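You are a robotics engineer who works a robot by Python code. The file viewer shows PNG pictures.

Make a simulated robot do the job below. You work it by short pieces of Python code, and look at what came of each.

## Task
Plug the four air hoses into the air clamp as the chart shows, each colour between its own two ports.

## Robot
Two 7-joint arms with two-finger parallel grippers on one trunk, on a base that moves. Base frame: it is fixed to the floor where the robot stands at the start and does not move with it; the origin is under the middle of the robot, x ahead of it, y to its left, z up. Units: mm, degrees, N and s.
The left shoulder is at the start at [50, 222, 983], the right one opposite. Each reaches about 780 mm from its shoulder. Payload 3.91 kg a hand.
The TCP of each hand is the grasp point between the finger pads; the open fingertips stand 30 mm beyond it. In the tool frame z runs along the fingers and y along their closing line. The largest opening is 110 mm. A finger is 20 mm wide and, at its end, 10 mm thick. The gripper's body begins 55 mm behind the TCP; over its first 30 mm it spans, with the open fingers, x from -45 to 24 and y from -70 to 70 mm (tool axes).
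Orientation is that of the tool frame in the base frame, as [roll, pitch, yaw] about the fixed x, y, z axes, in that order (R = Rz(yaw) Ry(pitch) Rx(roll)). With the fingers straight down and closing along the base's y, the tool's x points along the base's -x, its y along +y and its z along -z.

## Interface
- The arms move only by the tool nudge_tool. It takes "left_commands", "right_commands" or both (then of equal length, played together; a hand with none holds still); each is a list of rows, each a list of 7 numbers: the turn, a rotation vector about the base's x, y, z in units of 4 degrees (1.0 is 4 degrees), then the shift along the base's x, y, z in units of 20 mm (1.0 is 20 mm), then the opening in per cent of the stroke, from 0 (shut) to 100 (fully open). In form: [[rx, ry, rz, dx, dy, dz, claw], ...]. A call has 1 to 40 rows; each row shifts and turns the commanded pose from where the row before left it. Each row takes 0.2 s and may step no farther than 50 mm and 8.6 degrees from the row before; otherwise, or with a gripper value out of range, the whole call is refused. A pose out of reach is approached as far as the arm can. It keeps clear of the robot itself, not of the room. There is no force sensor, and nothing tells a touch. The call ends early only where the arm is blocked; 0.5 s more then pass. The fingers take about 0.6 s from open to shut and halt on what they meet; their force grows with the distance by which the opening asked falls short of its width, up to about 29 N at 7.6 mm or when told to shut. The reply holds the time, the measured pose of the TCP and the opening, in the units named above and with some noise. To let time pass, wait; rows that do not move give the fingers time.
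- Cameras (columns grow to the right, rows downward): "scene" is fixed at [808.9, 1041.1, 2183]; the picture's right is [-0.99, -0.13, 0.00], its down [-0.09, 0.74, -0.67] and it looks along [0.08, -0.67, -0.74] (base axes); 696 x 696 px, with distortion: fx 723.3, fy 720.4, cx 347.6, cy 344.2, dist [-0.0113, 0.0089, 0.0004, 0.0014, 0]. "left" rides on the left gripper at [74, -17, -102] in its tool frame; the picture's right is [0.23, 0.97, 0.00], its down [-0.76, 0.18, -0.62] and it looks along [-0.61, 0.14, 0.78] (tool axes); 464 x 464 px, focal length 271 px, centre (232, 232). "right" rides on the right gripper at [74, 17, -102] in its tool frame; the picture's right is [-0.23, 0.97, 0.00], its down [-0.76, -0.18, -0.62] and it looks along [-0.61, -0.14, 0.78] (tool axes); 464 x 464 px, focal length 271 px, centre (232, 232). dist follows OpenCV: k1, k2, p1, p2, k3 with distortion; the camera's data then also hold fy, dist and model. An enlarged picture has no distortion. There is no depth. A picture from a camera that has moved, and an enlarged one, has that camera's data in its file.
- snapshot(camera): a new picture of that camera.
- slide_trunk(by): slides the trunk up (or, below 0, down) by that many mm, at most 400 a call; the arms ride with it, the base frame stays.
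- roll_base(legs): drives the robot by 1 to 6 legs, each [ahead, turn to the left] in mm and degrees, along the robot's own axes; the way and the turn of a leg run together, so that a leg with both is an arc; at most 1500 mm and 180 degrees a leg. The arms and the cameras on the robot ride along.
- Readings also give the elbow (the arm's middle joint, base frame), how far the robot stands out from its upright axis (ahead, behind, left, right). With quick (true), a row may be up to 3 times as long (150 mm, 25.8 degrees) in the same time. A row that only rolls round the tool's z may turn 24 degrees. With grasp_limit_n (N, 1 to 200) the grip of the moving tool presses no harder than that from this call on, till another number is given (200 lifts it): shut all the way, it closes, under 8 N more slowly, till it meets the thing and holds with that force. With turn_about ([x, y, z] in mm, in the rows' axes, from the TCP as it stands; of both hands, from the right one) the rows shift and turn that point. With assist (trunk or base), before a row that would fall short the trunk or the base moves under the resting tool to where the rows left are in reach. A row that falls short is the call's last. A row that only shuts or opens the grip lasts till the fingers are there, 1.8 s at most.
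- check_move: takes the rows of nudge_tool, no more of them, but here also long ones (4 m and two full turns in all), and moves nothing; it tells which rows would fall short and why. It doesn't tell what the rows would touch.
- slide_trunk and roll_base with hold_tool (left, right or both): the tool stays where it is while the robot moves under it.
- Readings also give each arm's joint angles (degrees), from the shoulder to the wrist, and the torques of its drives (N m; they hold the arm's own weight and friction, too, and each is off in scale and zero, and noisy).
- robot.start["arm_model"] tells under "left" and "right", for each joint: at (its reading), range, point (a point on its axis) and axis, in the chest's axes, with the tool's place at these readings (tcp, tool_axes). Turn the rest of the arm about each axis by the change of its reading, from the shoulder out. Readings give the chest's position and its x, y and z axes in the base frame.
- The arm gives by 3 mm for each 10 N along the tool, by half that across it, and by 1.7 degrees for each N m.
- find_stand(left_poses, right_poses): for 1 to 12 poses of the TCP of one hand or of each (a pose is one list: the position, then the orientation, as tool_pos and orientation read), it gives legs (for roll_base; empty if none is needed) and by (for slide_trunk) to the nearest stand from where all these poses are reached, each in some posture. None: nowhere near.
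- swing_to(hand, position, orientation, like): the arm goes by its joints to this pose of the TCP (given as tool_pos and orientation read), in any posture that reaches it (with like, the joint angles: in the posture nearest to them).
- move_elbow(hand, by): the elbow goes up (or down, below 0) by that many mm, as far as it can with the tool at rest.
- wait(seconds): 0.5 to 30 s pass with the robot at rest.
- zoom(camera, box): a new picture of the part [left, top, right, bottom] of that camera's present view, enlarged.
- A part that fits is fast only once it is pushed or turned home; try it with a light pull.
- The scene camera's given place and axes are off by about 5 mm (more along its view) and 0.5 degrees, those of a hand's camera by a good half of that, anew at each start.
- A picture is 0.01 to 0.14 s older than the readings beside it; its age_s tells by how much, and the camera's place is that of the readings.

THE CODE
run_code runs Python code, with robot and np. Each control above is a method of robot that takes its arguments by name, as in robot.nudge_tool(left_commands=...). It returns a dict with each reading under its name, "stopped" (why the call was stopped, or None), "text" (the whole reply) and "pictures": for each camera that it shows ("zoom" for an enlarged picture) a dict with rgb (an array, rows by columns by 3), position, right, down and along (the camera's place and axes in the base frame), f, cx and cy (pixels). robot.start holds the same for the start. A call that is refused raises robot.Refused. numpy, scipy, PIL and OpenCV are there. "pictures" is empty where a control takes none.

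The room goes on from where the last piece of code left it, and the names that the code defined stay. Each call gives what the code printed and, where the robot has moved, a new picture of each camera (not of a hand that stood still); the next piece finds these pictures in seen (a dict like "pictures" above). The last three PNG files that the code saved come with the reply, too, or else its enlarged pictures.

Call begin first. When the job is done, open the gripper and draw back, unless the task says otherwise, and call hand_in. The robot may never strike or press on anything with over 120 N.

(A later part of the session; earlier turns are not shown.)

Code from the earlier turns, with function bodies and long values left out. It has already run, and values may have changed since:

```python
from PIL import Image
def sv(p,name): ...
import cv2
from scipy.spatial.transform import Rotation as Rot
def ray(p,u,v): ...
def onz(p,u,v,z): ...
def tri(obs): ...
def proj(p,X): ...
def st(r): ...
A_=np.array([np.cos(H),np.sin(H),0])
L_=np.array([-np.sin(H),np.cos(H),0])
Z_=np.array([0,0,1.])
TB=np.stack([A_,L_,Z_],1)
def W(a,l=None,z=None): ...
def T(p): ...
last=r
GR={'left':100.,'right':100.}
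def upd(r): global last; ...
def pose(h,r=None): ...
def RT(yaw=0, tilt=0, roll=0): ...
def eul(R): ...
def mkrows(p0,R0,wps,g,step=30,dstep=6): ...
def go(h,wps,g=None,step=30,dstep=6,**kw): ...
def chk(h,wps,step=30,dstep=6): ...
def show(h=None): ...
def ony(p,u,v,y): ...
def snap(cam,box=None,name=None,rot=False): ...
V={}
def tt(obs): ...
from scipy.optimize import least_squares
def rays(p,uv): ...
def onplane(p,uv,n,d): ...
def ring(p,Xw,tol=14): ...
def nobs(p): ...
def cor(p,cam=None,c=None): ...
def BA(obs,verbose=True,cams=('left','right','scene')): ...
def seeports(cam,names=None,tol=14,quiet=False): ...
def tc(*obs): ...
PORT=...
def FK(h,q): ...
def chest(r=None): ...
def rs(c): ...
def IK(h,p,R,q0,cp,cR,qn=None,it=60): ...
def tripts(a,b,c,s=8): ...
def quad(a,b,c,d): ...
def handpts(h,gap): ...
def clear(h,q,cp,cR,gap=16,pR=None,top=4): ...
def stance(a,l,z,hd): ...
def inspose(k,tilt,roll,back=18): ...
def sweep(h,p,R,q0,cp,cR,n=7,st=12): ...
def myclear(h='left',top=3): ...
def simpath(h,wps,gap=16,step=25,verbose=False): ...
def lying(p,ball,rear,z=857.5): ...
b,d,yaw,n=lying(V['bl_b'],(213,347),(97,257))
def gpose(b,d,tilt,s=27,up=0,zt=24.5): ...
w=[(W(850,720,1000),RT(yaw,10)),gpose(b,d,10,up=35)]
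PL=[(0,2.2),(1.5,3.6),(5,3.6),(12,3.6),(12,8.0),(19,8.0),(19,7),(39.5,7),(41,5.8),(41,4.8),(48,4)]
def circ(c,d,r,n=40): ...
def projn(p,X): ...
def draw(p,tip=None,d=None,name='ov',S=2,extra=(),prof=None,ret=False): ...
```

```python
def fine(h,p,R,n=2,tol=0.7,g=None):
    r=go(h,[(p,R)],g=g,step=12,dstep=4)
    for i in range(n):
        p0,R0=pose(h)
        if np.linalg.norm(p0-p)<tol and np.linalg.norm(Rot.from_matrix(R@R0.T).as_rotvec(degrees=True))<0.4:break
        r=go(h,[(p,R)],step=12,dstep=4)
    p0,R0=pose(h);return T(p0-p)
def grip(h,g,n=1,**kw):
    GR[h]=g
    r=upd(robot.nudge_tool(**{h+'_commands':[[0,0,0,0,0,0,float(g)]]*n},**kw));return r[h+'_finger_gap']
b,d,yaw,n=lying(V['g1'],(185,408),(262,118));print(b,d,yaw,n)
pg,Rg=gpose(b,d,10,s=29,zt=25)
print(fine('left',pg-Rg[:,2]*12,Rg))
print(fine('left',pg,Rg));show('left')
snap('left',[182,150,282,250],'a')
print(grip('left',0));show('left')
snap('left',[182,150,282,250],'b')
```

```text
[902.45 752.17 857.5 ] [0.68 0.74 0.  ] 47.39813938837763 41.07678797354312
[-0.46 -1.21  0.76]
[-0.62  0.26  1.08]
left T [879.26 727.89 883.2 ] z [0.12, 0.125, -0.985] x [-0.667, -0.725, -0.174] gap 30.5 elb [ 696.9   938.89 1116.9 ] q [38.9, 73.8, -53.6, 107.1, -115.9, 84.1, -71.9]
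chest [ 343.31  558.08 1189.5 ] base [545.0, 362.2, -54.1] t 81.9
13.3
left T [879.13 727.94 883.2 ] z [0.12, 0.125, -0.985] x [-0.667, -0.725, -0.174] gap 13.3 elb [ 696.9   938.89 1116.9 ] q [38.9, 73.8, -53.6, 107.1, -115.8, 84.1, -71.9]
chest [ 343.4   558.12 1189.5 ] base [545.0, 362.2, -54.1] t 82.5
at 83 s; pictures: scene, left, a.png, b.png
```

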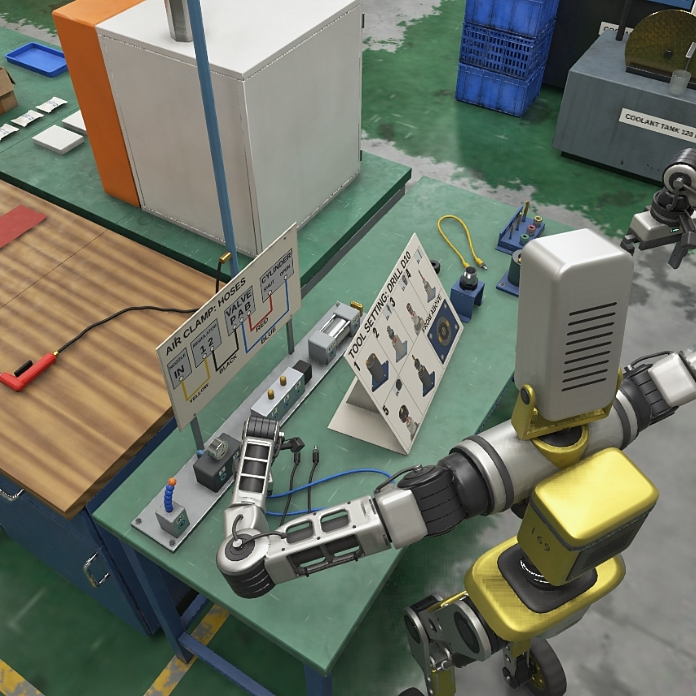

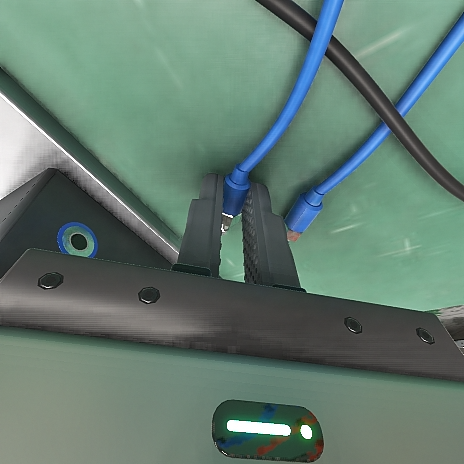

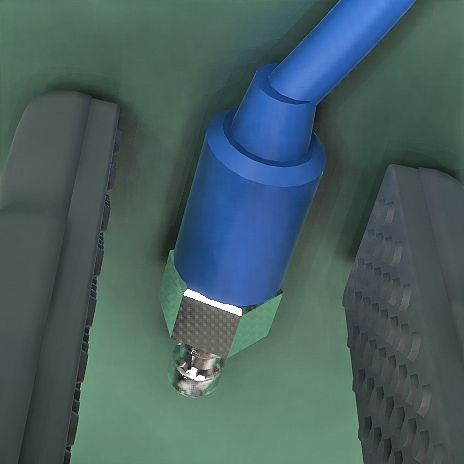

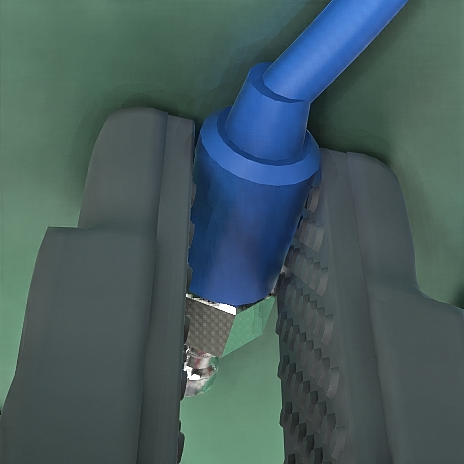

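```python
V['pre']=V['a'];V['held0']=V['b']
def intool(p,X):
    p0,R0=p['tool'];return R0.T@(X-p0)
for zz in (856,858,860):
    q=cor(V['pre']);B=onz(q,196,374,zz);Rr=onz(q,269,137,zz)
    o1,d1=ray(q,190,195);o2,d2=ray(q,305,230);M=onz(q,247,212,zz)
    print(zz,intool(V['pre'],B),intool(V['pre'],Rr),np.linalg.norm(B-Rr),np.linalg.norm(M-o1)*np.arccos(d1@d2))
p0,R0=pose('left')
go('left',[(p0+W(-5,-5,60),R0)],step=15);show('left')
snap('left',[182,150,282,250],'held1')
snap('scene',[200,420,330,550],'a')
```

```text
856 [-31.06   0.82  33.09] [10.26  0.29 25.81] 41.96044278302357 14.473489222761302
858 [-29.22   0.46  30.74] [11.39 -0.06 23.58] 41.235019203628916 14.223267593485348
860 [-27.37   0.11  28.38] [12.52 -0.4  21.35] 40.50959562423383 13.973045964209396
left T [873.97 724.1  944.  ] z [0.119, 0.127, -0.985] x [-0.667, -0.725, -0.174] gap 13.2 elb [ 695.5   943.31 1137.  ] q [44.3, 76.1, -49.5, 112.0, -110.4, 92.9, -71.4]
chest [ 343.4   558.12 1189.5 ] base [545.0, 362.2, -54.1] t 84.0
at 84 s; pictures: scene, left, held1.png, a.png
```

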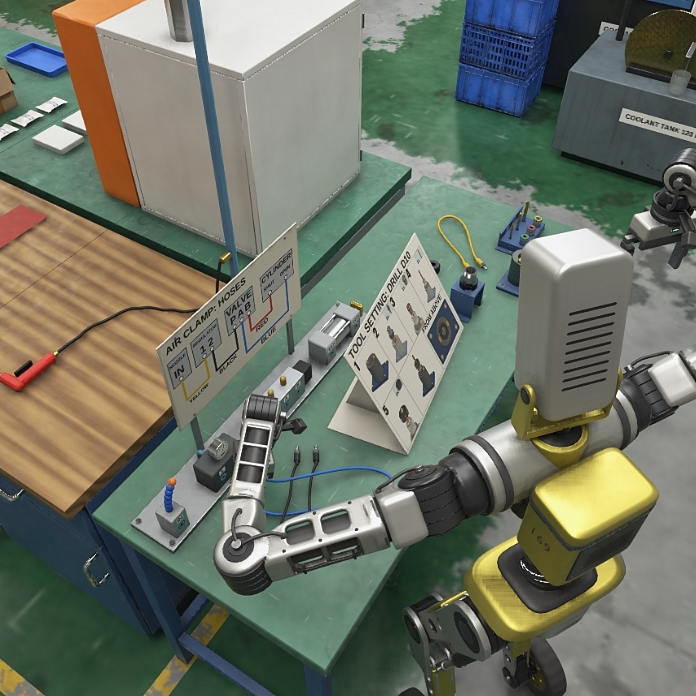

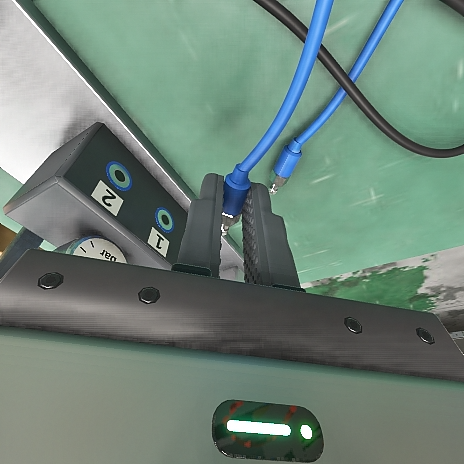

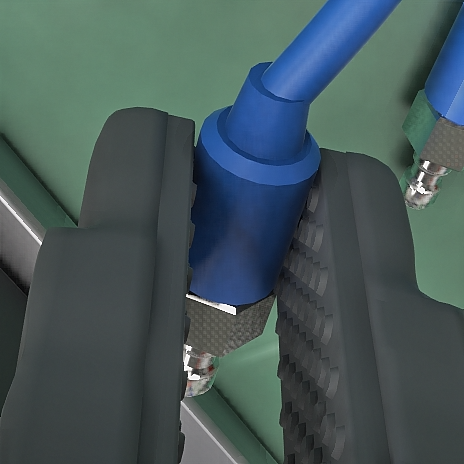

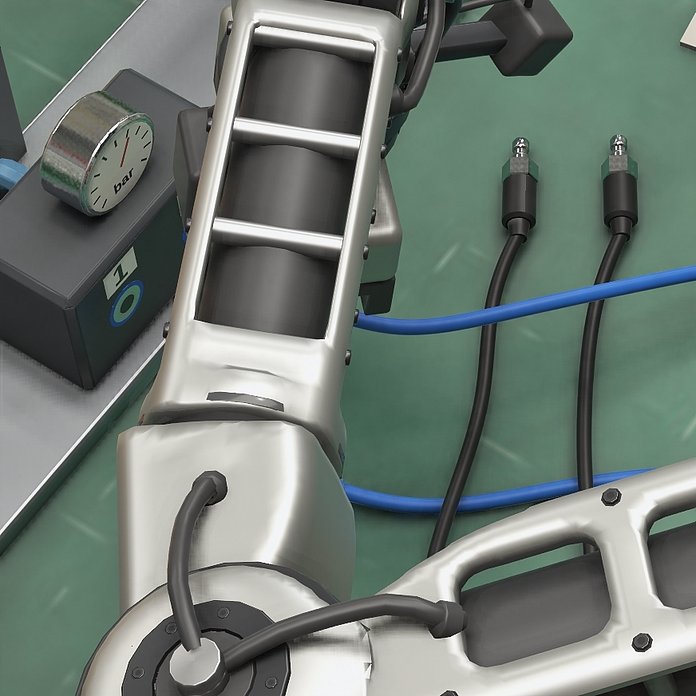

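```python
ballT=np.array([-28.3,0.2,29.6]);axT=np.array([-np.cos(np.radians(10)),0,np.sin(np.radians(10))])
def ipose(k,gapmm,tilt,roll=0,dl=0,dz=0,yaw=0):
    # gapmm: distance of the plug's tip (3.5 mm ahead of the ball's centre) before the port face
    R=RT(yaw,tilt,roll);return W(PORT[k]+np.array([-gapmm-3.5,dl,dz]))-R@ballT,R
w1=[(W(870,640,960),RT(20,10))]
w2=[ipose('A',20,10,-5,dz=30),ipose('A',12,10,-5)]
print(simpath('left',w1),simpath('left',w1+w2),chk('left',w1+w2))
go('left',w1,step=20,dstep=5);show('left');print(myclear())
```

```text
([(50, 'fin', 'reg'), (56, 'body', 'gauge'), (56, 'fin', 'gauge'), (67, 'fin', 'table')], [52.0, 63.0, -52.0, 112.0, -114.0, 99.0, -90.0]) ([(1, 'cam', 'card'), (20, 'fore', 'card'), (33, 'fin', 'valve'), (34, 'fin', 'table')], [56.0, 44.0, -58.0, 95.0, -122.0, 90.0, -108.0]) every row is in reach
left T [870.67 637.71 958.7 ] z [0.165, 0.069, -0.984] x [-0.926, -0.333, -0.179] gap 13.2 elb [ 733.54  889.66 1107.3 ] q [52.0, 62.6, -52.1, 112.1, -114.7, 99.6, -89.7]
chest [ 343.31  558.08 1189.5 ] base [545.0, 362.2, -54.1] t 86.8
[(70, 'fin', 'reg'), (71, 'cam', 'card'), (72, 'fin', 'valve')]
at 87 s; pictures: scene, left
```

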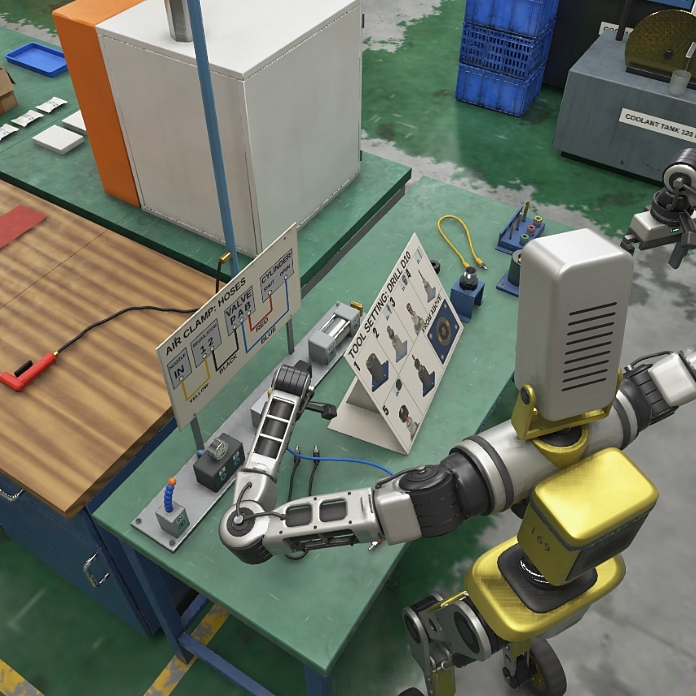

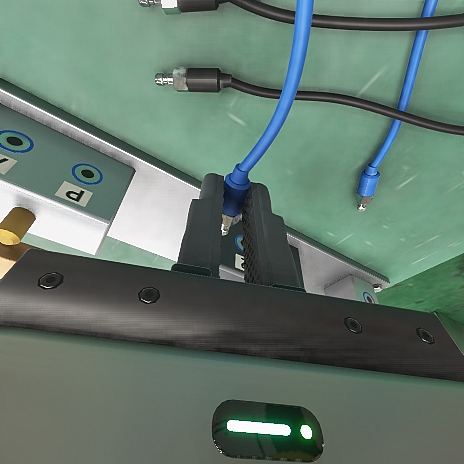

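```python
for roll in (-10,-20):
    w2=[ipose('P',14,10,roll,dz=10),ipose('A',12,10,roll)]
    print(roll,simpath('left',w2),chk('left',w2))
    print(simpath('left',w2+[ipose('A',-12,10,roll)]))
```

```text
-10 ([(26, 'cam', 'card'), (33, 'fin', 'table'), (33, 'fin', 'valve'), (37, 'fore', 'card')], [53.0, 47.0, -56.0, 97.0, -120.0, 85.0, -109.0]) every row is in reach
([(9, 'fin', 'valve'), (26, 'cam', 'card'), (27, 'fin', 'knobs'), (33, 'fin', 'table')], [55.0, 45.0, -56.0, 91.0, -119.0, 85.0, -113.0])
-20 ([(30, 'fin', 'table'), (33, 'fin', 'valve'), (40, 'cam', 'card'), (42, 'body', 'knobs')], [48.0, 52.0, -52.0, 100.0, -116.0, 74.0, -110.0]) every row is in reach
([(9, 'fin', 'valve'), (27, 'fin', 'knobs'), (30, 'fin', 'table'), (32, 'body', 'knobs')], [50.0, 50.0, -52.0, 94.0, -114.0, 74.0, -115.0])
at 88 s; pictures: scene
```

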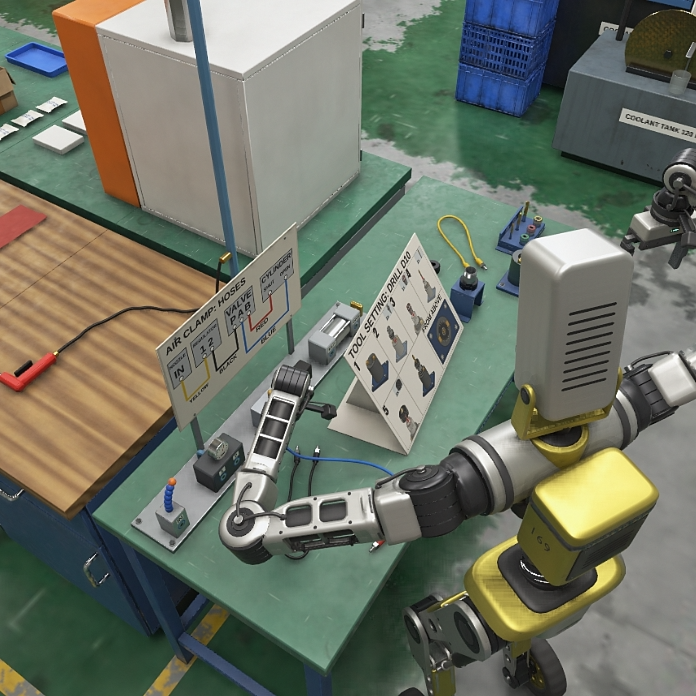

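```python
go('left',[ipose('P',14,10,-15,dz=10)],step=15,dstep=4);show('left');print(myclear());seeports('left')
go('left',[ipose('A',10,10,-15)],step=12,dstep=4);show('left');print(myclear());seeports('left')
def portov(k,name='ov',box=[182,170,282,270],S=2):
    p=snap('left',box,'cur');p0,R0=p['tool']
    X=W(PORT[k]);ex=[(circ(X,A_,10),(255,0,0)),(circ(X,A_,4.2),(255,0,0))]
    for kk in PORT:
        if kk!=k: ex+=[(circ(W(PORT[kk]),A_,10),(255,128,0))]
    ex.append((circ(p0+R0@ballT,R0@axT,3.5),(255,255,0)))
    tip=p0+R0@(ballT+3.5*axT);ex.append((circ(tip,R0@axT,2.2),(255,255,0)))
    print('tip-port',T(tip)-PORT[k],'axis',T(R0@axT))
    draw(p,extra=ex,name=name,S=S)
portov('A',box=[130,130,330,330])
```

```text
left T [896.35 569.14 928.1 ] z [0.176, -0.257, -0.95] x [-0.984, -0.052, -0.168] gap 13.2 elb [ 734.37  874.38 1082.9 ] q [48.0, 58.2, -51.2, 104.3, -113.3, 78.5, -111.2]
chest [ 343.27  558.17 1189.5 ] base [545.0, 362.2, -54.1] t 90.0
[(34, 'fin', 'valve'), (44, 'fin', 'table'), (51, 'fin', 'knobs')]
[('A', [518.3, 892.8], 9.88, 0.06)]
left T [899.74 521.18 916.8 ] z [0.172, -0.259, -0.951] x [-0.985, -0.041, -0.167] gap 13.2 elb [ 746.92  832.57 1067.3 ] q [51.0, 49.2, -54.1, 98.5, -117.5, 79.8, -109.7]
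chest [ 343.35  557.99 1189.5 ] base [545.0, 362.2, -54.1] t 91.1
[(31, 'fin', 'valve'), (32, 'cam', 'card'), (32, 'fin', 'table')]
[]
tip-port [-10.3   -2.43   0.33] axis [ 1. -0. -0.]
at 91 s; pictures: scene, left, cur.png, ov.png
```

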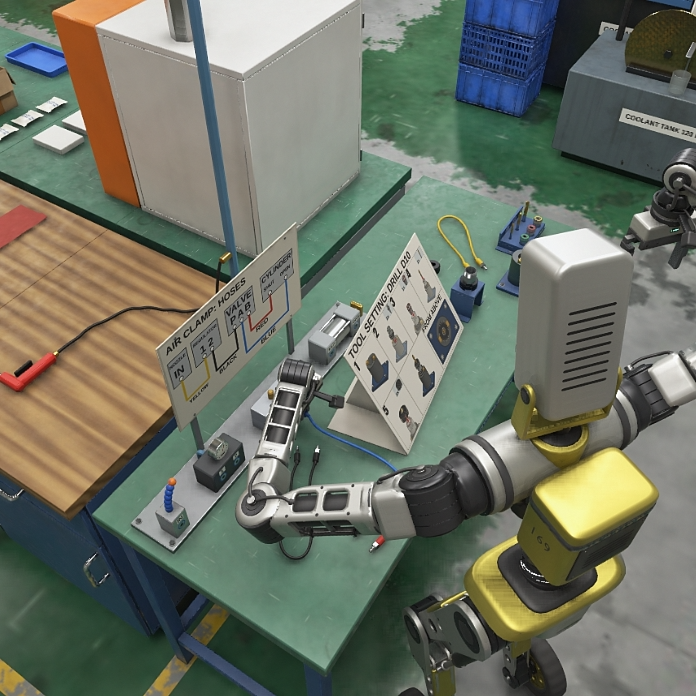

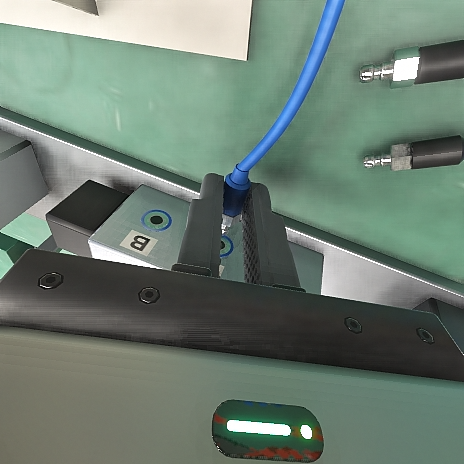

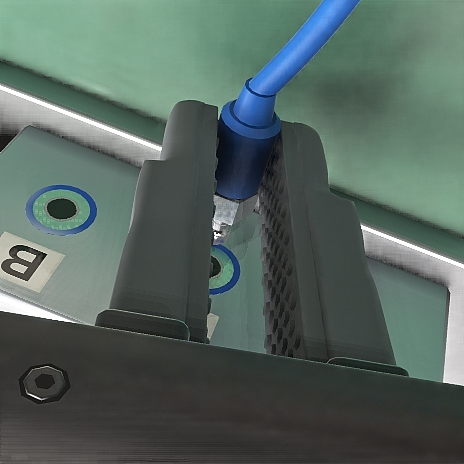

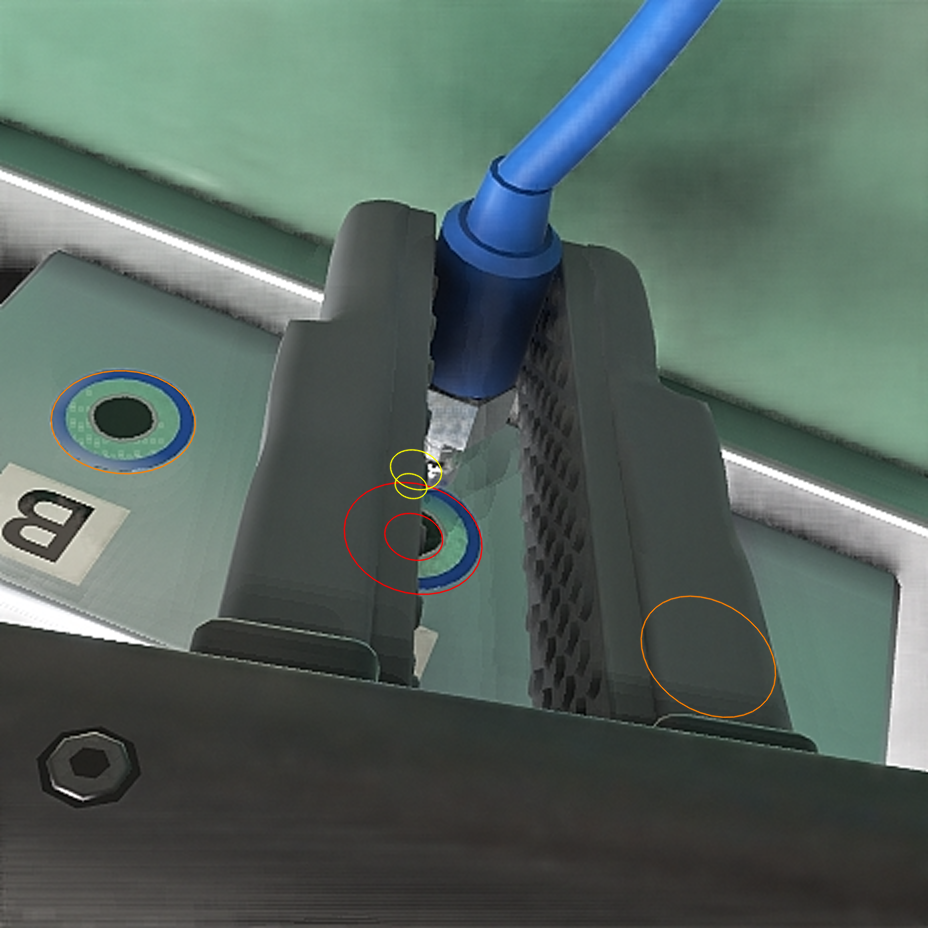

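```python
def nud(h,dT,rv=(0,0,0),n=1):
    d=W(dT)/n/20;w=W(rv)/n/4
    return upd(robot.nudge_tool(**{h+'_commands':[[*map(float,w),*map(float,d),float(GR[h])]]*n}))
def tippos(h='left'):
    p0,R0=pose(h);return T(p0+R0@(ballT+3.5*axT))
print(tippos()-PORT['A'])
for i in range(3):
    e=PORT['A']+np.array([-6,0,0])-tippos();nud('left',e);print(e,tippos()-PORT['A'],last['left_joint angles'])
portov('A',box=[182,170,282,270])
snap('left',[182,150,282,250],'a')
Image.fromarray(np.hstack([V['held1']['rgb'],V['a']['rgb']]).astype('uint8')).save('cmp.png')
```

```text
[-10.3   -2.43   0.33]
[ 4.3   2.43 -0.33] [-5.35  1.64  0.33] [51.0, 49.4, -53.9, 97.7, -117.1, 79.5, -110.7]
[-0.65 -1.64 -0.33] [-6.94 -0.87 -1.27] [51.0, 49.2, -54.1, 97.6, -117.4, 79.5, -110.5]
[0.94 0.87 1.27] [-6.    0.9   0.63] [51.1, 49.4, -54.0, 97.8, -117.1, 79.6, -110.6]
tip-port [-6.    0.9   0.63] axis [ 1. -0. -0.]
at 94 s; pictures: scene, left, ov.png, a.png, cmp.png
```

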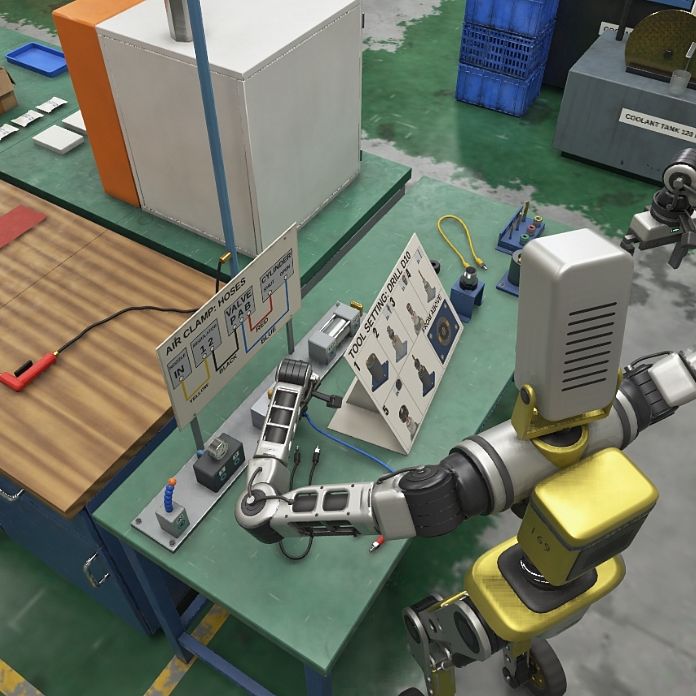

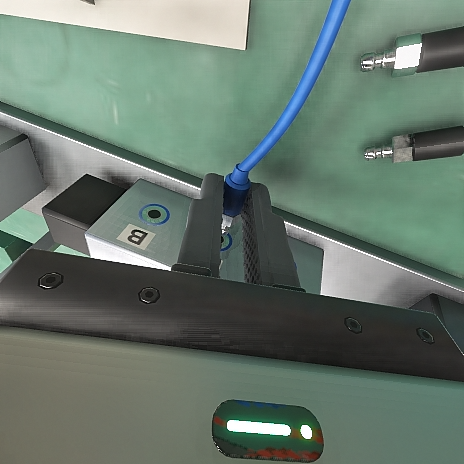

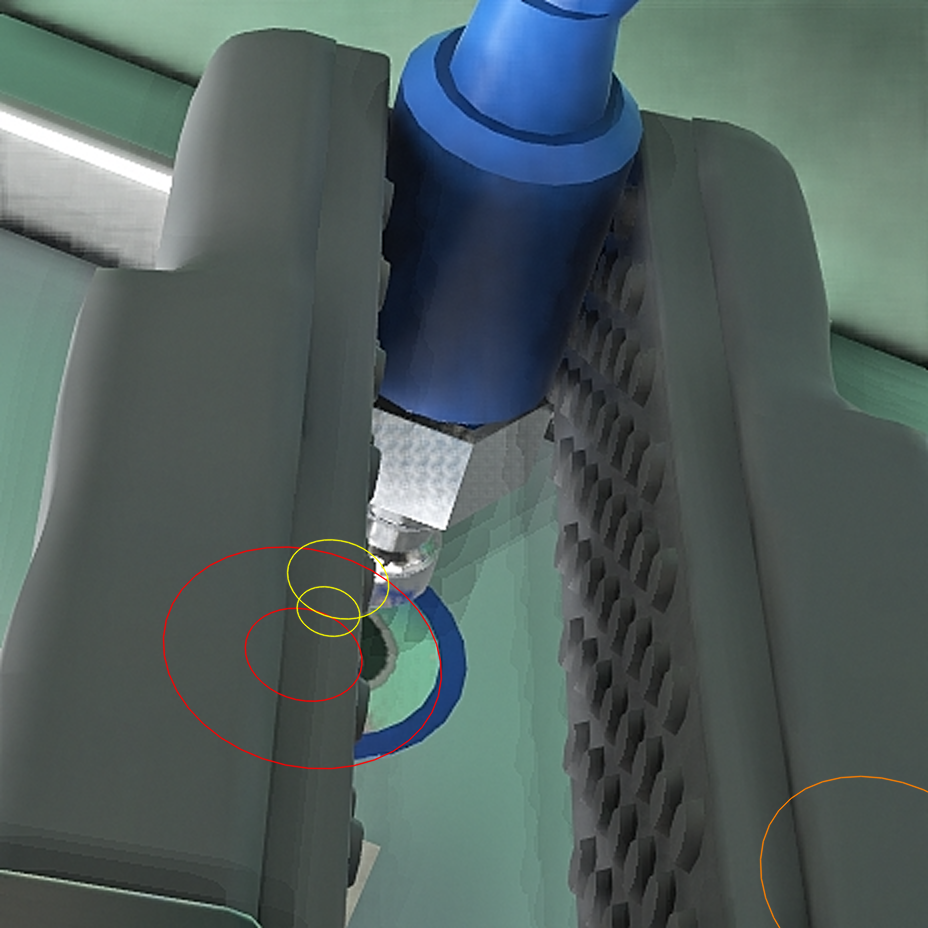

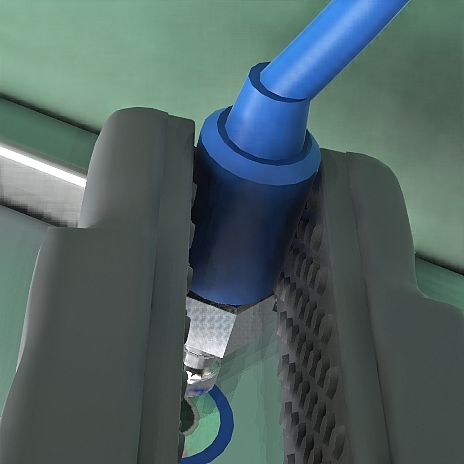

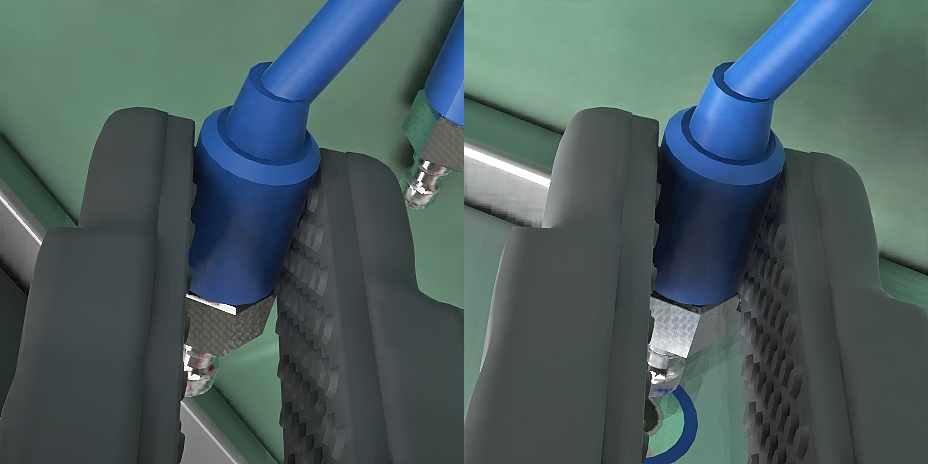

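```python
def camtool(p):
    return p['position']
for i in range(4):
    p=snap('left');print('cam',T(p['position']),p['age_s'])
    upd(robot.wait(seconds=0.5));print(tippos()-PORT['A'],last['t'])
nud('left',[0,2,0]);print('after nud',tippos()-PORT['A'],last['t'])
for i in range(4):
    p=snap('left');print('cam',T(p['position']),p['age_s'])
    upd(robot.wait(seconds=0.5));print(tippos()-PORT['A'],last['t'])
portov('A',box=[182,170,282,270])
```

```text
cam [ 813.17  534.1  1006.7 ] 0.101
[-5.87  0.85  0.73] 96.0
cam [ 813.17  534.1  1006.7 ] 0.104
[-5.87  0.85  0.73] 96.5
cam [ 813.17  534.1  1006.7 ] 0.094
[-5.87  0.85  0.73] 97.2
cam [ 813.17  534.1  1006.7 ] 0.097
[-5.87  0.85  0.73] 97.9
after nud [-6.2   1.8   0.23] 98.4
cam [ 815.08  533.78 1006.8 ] 0.11
[-6.29  1.75  0.13] 99.1
cam [ 815.08  533.78 1006.7 ] 0.083
[-6.29  1.75  0.13] 99.7
cam [ 815.08  533.78 1006.7 ] 0.11
[-6.29  1.75  0.13] 100.4
cam [ 815.08  533.78 1006.7 ] 0.086
[-6.29  1.75  0.13] 101.1
tip-port [-6.29  1.75  0.13] axis [ 1. -0. -0.]
at 101 s; pictures: scene, cur.png, ov.png
```

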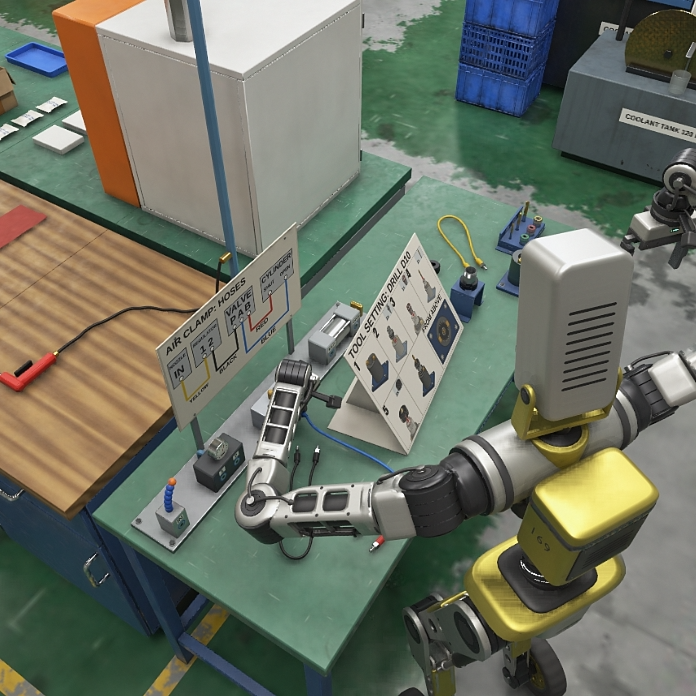

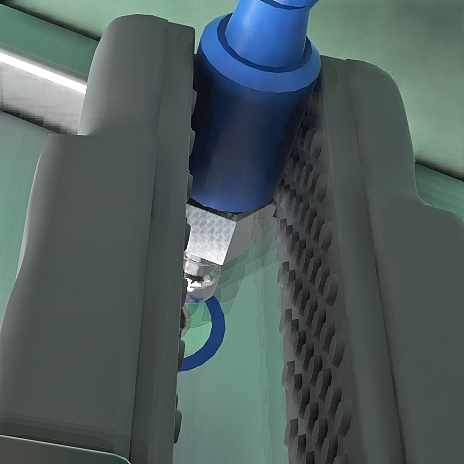

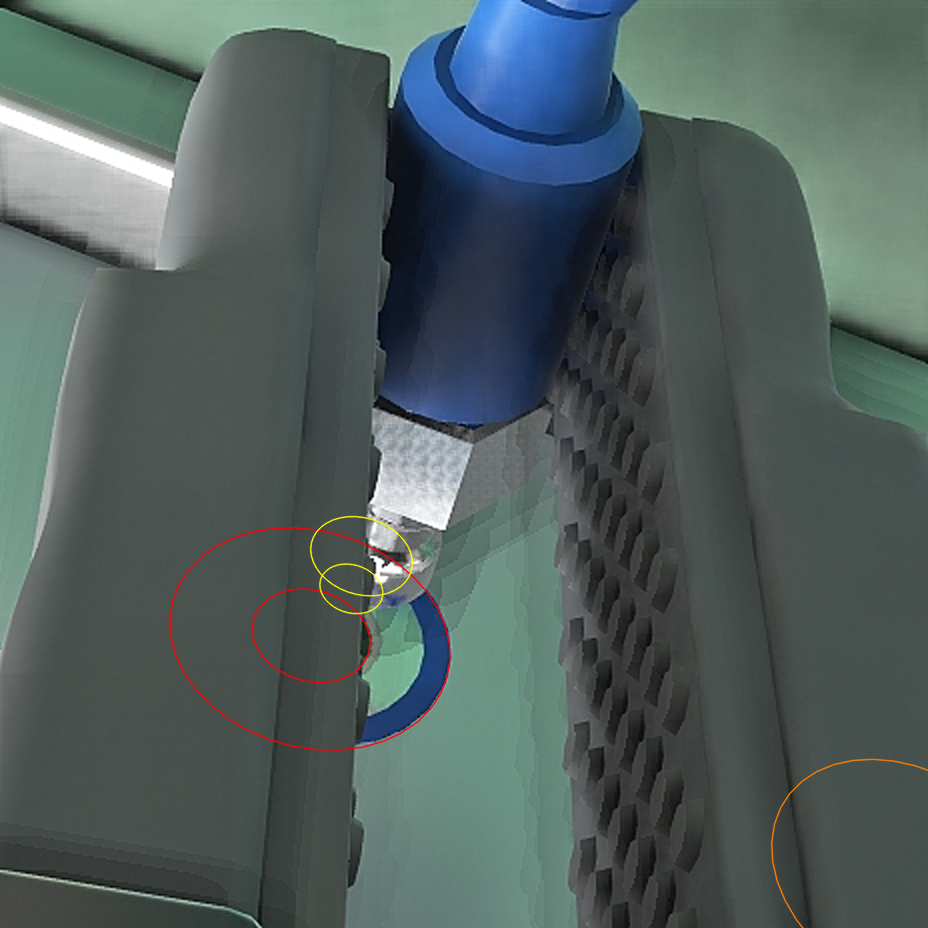

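```python
from scipy.ndimage import map_coordinates
def Cm(q): return np.stack([q['right'],q['down'],q['along']],1)
def bandpts(q,X,rng=2.6,n=72):
    im=q['rgb'].astype(float);s=(im[...,2]-0.5*(im[...,0]+im[...,1]))/(im.sum(2)/3+15)
    rr=np.arange(9-rng-1.4,9+rng+1.4,0.05);out=[];wd=[]
    for t in np.linspace(0,2*np.pi,n,endpoint=False):
        e=np.cos(t)*L_+np.sin(t)*Z_;uv=projn(q,X+rr[:,None]*e)
        if uv.min()<1 or uv.max()>q['rgb'].shape[0]-2:continue
        v=map_coordinates(s,[uv[:,1],uv[:,0]],order=1);i=v.argmax()
        if v[i]<0.45:continue
        th=(v[i]+max(0,np.percentile(v,15)))/2;a=i;b=i
        while a>0 and v[a]>th:a-=1
        while b<len(v)-1 and v[b]>th:b+=1
        if a==0 or b==len(v)-1:continue
        w=rr[b]-rr[a]
        if not 1.5<w<2.7:continue
        out.append((uv[a]+uv[b])/2);wd.append(w)
    return np.array(out),wd
def locate(p,ks,verbose=True,sig=1.0):
    """returns camera (corrected) shifted so that the rings fit"""
    q0=cor(p);dl=np.zeros(3);pts={}
    def sh(dl):
        q=dict(q0);q['position']=q0['position']+W(dl);return q
    for it in range(3):
        q=sh(dl);pts={}
        for k in ks:
            uv,wd=bandpts(q,W(PORT[k]),rng=3.0 if it==0 else 1.2)
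            if len(uv)>=6:pts[k]=uv
        if not pts: print('no ring');return q0,None
        def res(dl):
            q=sh(dl);o=[]
            for k,uv in pts.items():
                X=W(PORT[k]);Q=onplane(q,uv,A_,X@A_);o.append((np.linalg.norm(Q-X,axis=1)-RB)/0.25)
            return np.concatenate(o)
        s=least_squares(lambda dl:np.r_[np.sign(res(dl))*np.sqrt(2*np.log1p(res(dl)**2/2)),dl/sig],dl+1e-3);dl=s.x
    if verbose:print('loc',dl,{k:len(v) for k,v in pts.items()},'rms',round(float(np.median(abs(res(dl))))*.25,3))
    return sh(dl),dl
RB=9.0
p=snap('left',[120,170,260,310]);q=cor(p)
for k in 'AB':
    uv,wd=bandpts(q,W(PORT[k]));Q=onplane(q,uv,A_,PORT[k][0])@TB;y=Q[:,1:];sol=np.linalg.lstsq(np.c_[2*y,np.ones(len(y))],(y**2).sum(1),rcond=None)[0]
    print(k,len(uv),np.median(wd),sol[:2],np.sqrt(sol[2]+sol[:2]@sol[:2]))
q,dl=locate(p,'AB')
qp=cor(V['pre']);B=onz(qp,196,374,859);dep=(B-qp['position'])@qp['along'];print(dep)
def camvec(p,u,v,dep): return np.array([(u-p['cx'])/p['f'],(v-p['cy'])/p['f'],1])*dep
ballC=camvec(V['pre'],190,373,dep);axC=Cm(qp).T@W(d)
def tipoff(k,ks=None,box=None,name=None,verbose=True):
    p=snap('left',box or [125,165,335,375][:2]+[265,305])
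    q,dl=locate(p,ks or [k],verbose);C=Cm(q)
    ball=q['position']+C@ballC;ax=C@axC;tip=ball+3.5*ax
    e=T(tip)-PORT[k]
    if verbose:print('tip-port',e,'axis',T(ax))
    if name:
        p2=snap('left',[187,180,267,260]);p2=dict(p2);
        q2=dict(p2);q2['position']=np.array(p2['position'])+(W(dl) if dl is not None else 0)
        X=W(PORT[k]);draw(q2,extra=[(circ(X,A_,10),(255,0,0)),(circ(X,A_,4.2),(255,0,0)),(circ(ball,ax,3.5),(255,255,0)),(circ(tip,ax,2.2),(255,255,0))],name=name,S=1.5)
    return e,T(ax)
tipoff('A','AB',name='ov')
```

```text
A 19 1.999999999999992 [517.2  892.71] 9.009929573661962
B 55 1.9499999999999922 [472.49 893.2 ] 8.868778862384419
loc [-0.82  0.16  0.49] {'A': 19, 'B': 55} rms 0.079
169.6331769067638
loc [-0.79  0.16  0.47] {'A': 19, 'B': 55} rms 0.087
tip-port [-7.28  3.27  0.6 ] axis [ 1. -0. -0.]
at 105 s; pictures: ov.png
```

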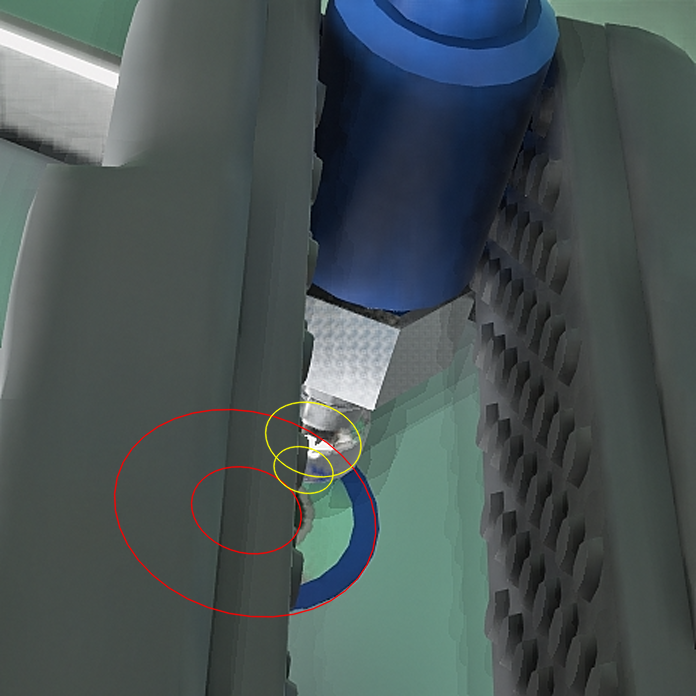

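```python
ballC=camvec(V['pre'],192,373,dep)
e,ax=tipoff('A','AB',verbose=False);nud('left',[-e[0]-3,-e[1],-e[2]]);upd(robot.wait(seconds=0.5))
e,ax=tipoff('A','AB');nud('left',[-e[0]-1.0,-e[1],-e[2]]);upd(robot.wait(seconds=0.5))
e,ax=tipoff('A','AB',name='ov');print(last['left_joint torques'])
```

```text
loc [-0.73  1.04  1.25] {'A': 27, 'B': 55} rms 0.108
tip-port [-2.65  0.44  0.16] axis [ 1.   -0.01 -0.01]
loc [ 0.12  0.46 -0.28] {'A': 29, 'B': 55} rms 0.123
tip-port [-1.29  0.19 -0.12] axis [ 1.   -0.01 -0.01]
[17.06, 2.68, 7.53, 3.03, -0.03, -0.26, -0.01]
at 111 s; pictures: scene, left, ov.png
```

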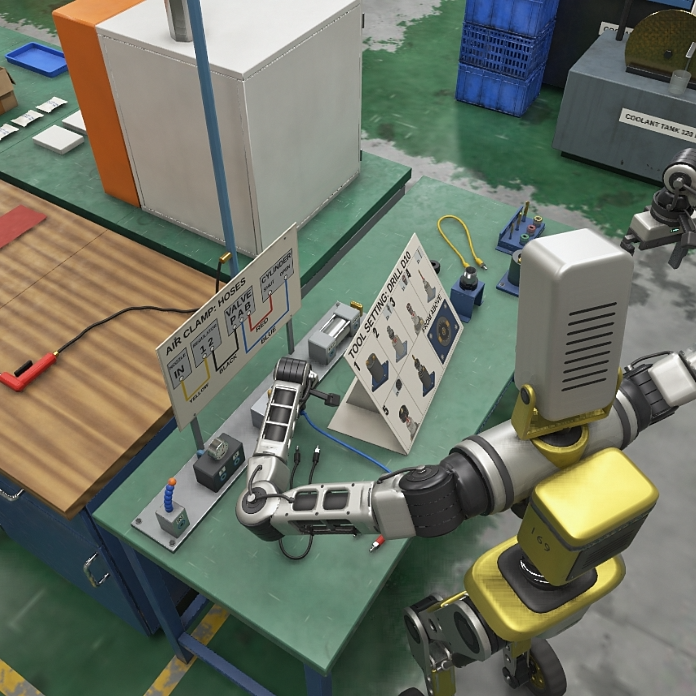

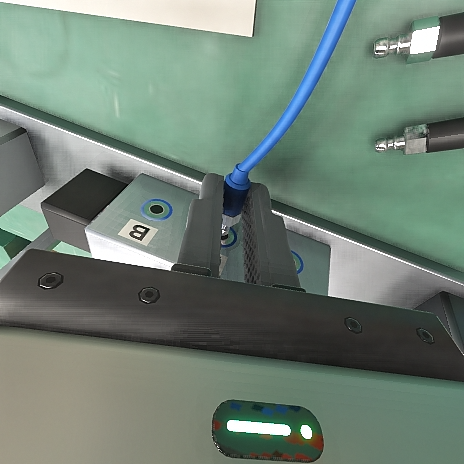

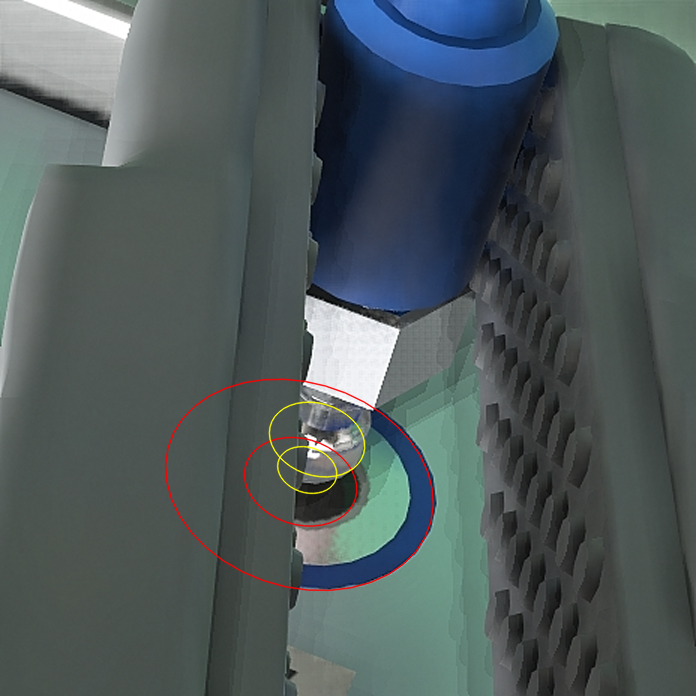

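```python
def tq(h='left'):
    return np.array(last[h+'_joint torques'])
def force(t0,h='left'):
    cp,cR=chest();pp,RR,pts,axs=FK(h,last[h+'_joint angles']);tipc=pp+RR@np.array([-10,0,26.])
    J=np.cross(axs,tipc-pts)/1000;wt=np.array([.5,.5,1,1,3,3,3])
    F=np.linalg.lstsq(J*wt[:,None],(tq(h)-t0)*wt,rcond=None)[0];return T(cR@F)
t0=tq()
for i in range(2):
    nud('left',[3.5,0,0]);upd(robot.wait(seconds=0.5))
    e,ax=tipoff('A','AB',name='ov%d'%i);print('F',force(t0),tq()-t0)
```

```text
loc [-0.32 -0.72  1.5 ] {'A': 28, 'B': 55} rms 0.104
tip-port [2.04 0.46 0.34] axis [ 1.   -0.   -0.01]
F [ 1.08 -1.18 -0.97] [ 0.18  0.03 -0.08 -0.24 -0.05 -0.26 -0.04]
loc [0.66 1.15 0.93] {'A': 26, 'B': 55} rms 0.099
tip-port [4.04 0.48 0.26] axis [ 1.   -0.01 -0.01]
F [ 4.6  -1.32 -1.92] [ 0.7   0.22  0.33 -1.14 -0.73 -0.47 -0.06]
at 113 s; pictures: scene, left, ov0.png, ov1.png
```

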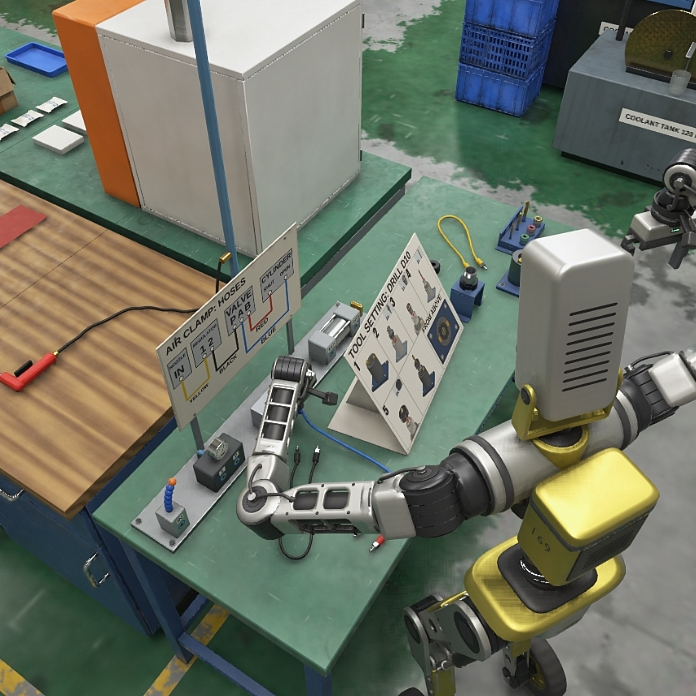

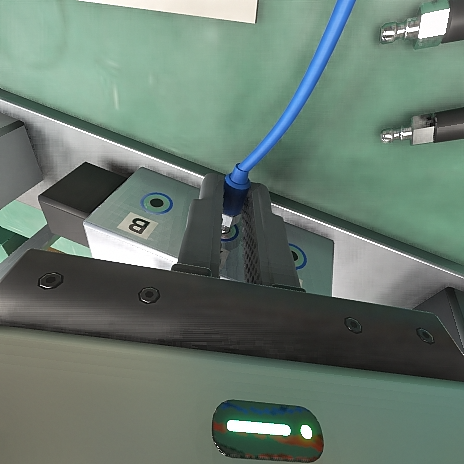

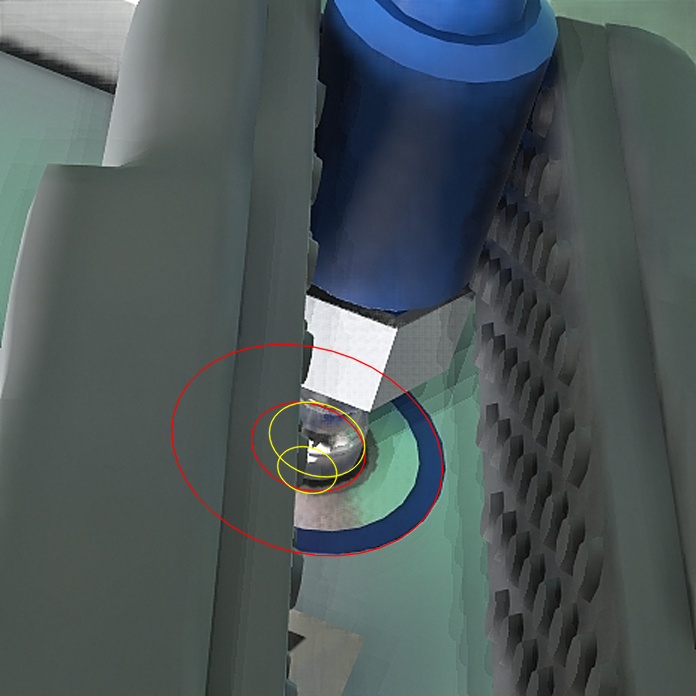

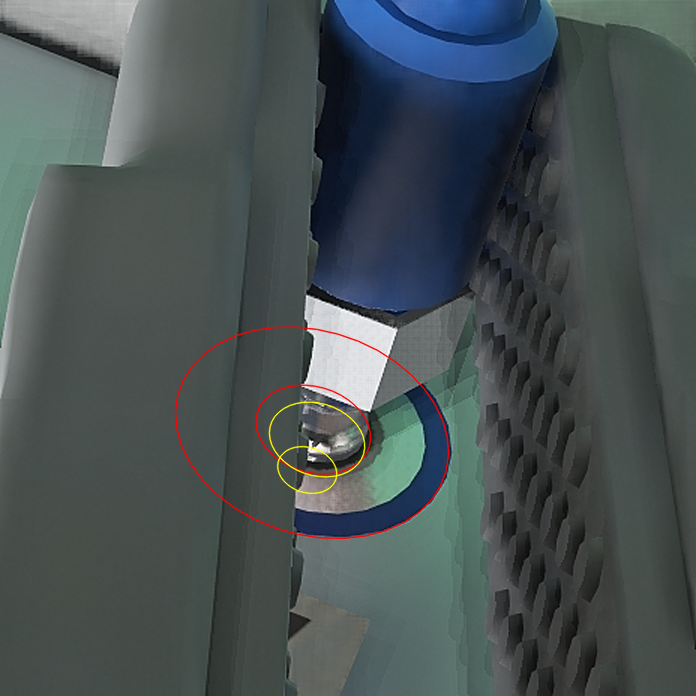

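```python
for i in range(3):
    nud('left',[3.5,0,0]);upd(robot.wait(seconds=0.5))
    e,ax=tipoff('A','AB',name='ov%d'%i);F=force(t0);print('F',F,tq()-t0)
    if F[0]>25:break
```

```text
loc [0.13 1.42 1.09] {'A': 25, 'B': 54} rms 0.097
tip-port [6.71 0.6  0.37] axis [ 1.   -0.01 -0.01]
F [ 5.72 -0.87 -1.56] [ 1.43  0.44  0.71 -1.76 -0.94 -0.5  -0.03]
loc [0.01 0.79 1.23] {'A': 24, 'B': 54} rms 0.097
tip-port [7.77 0.62 0.46] axis [ 1.   -0.01 -0.02]
F [10.92 -2.12 -2.63] [ 2.81  1.13  1.29 -2.77 -1.81 -1.11 -0.07]
loc [0.11 1.39 1.  ] {'A': 23, 'B': 54} rms 0.078
tip-port [8.87 0.66 0.52] axis [ 1.   -0.01 -0.02]
F [15.93 -1.6  -2.08] [ 4.64  2.03  2.41 -4.03 -2.83 -1.48 -0.06]
at 116 s; pictures: scene, left, ov0.png, ov1.png, ov2.png
```

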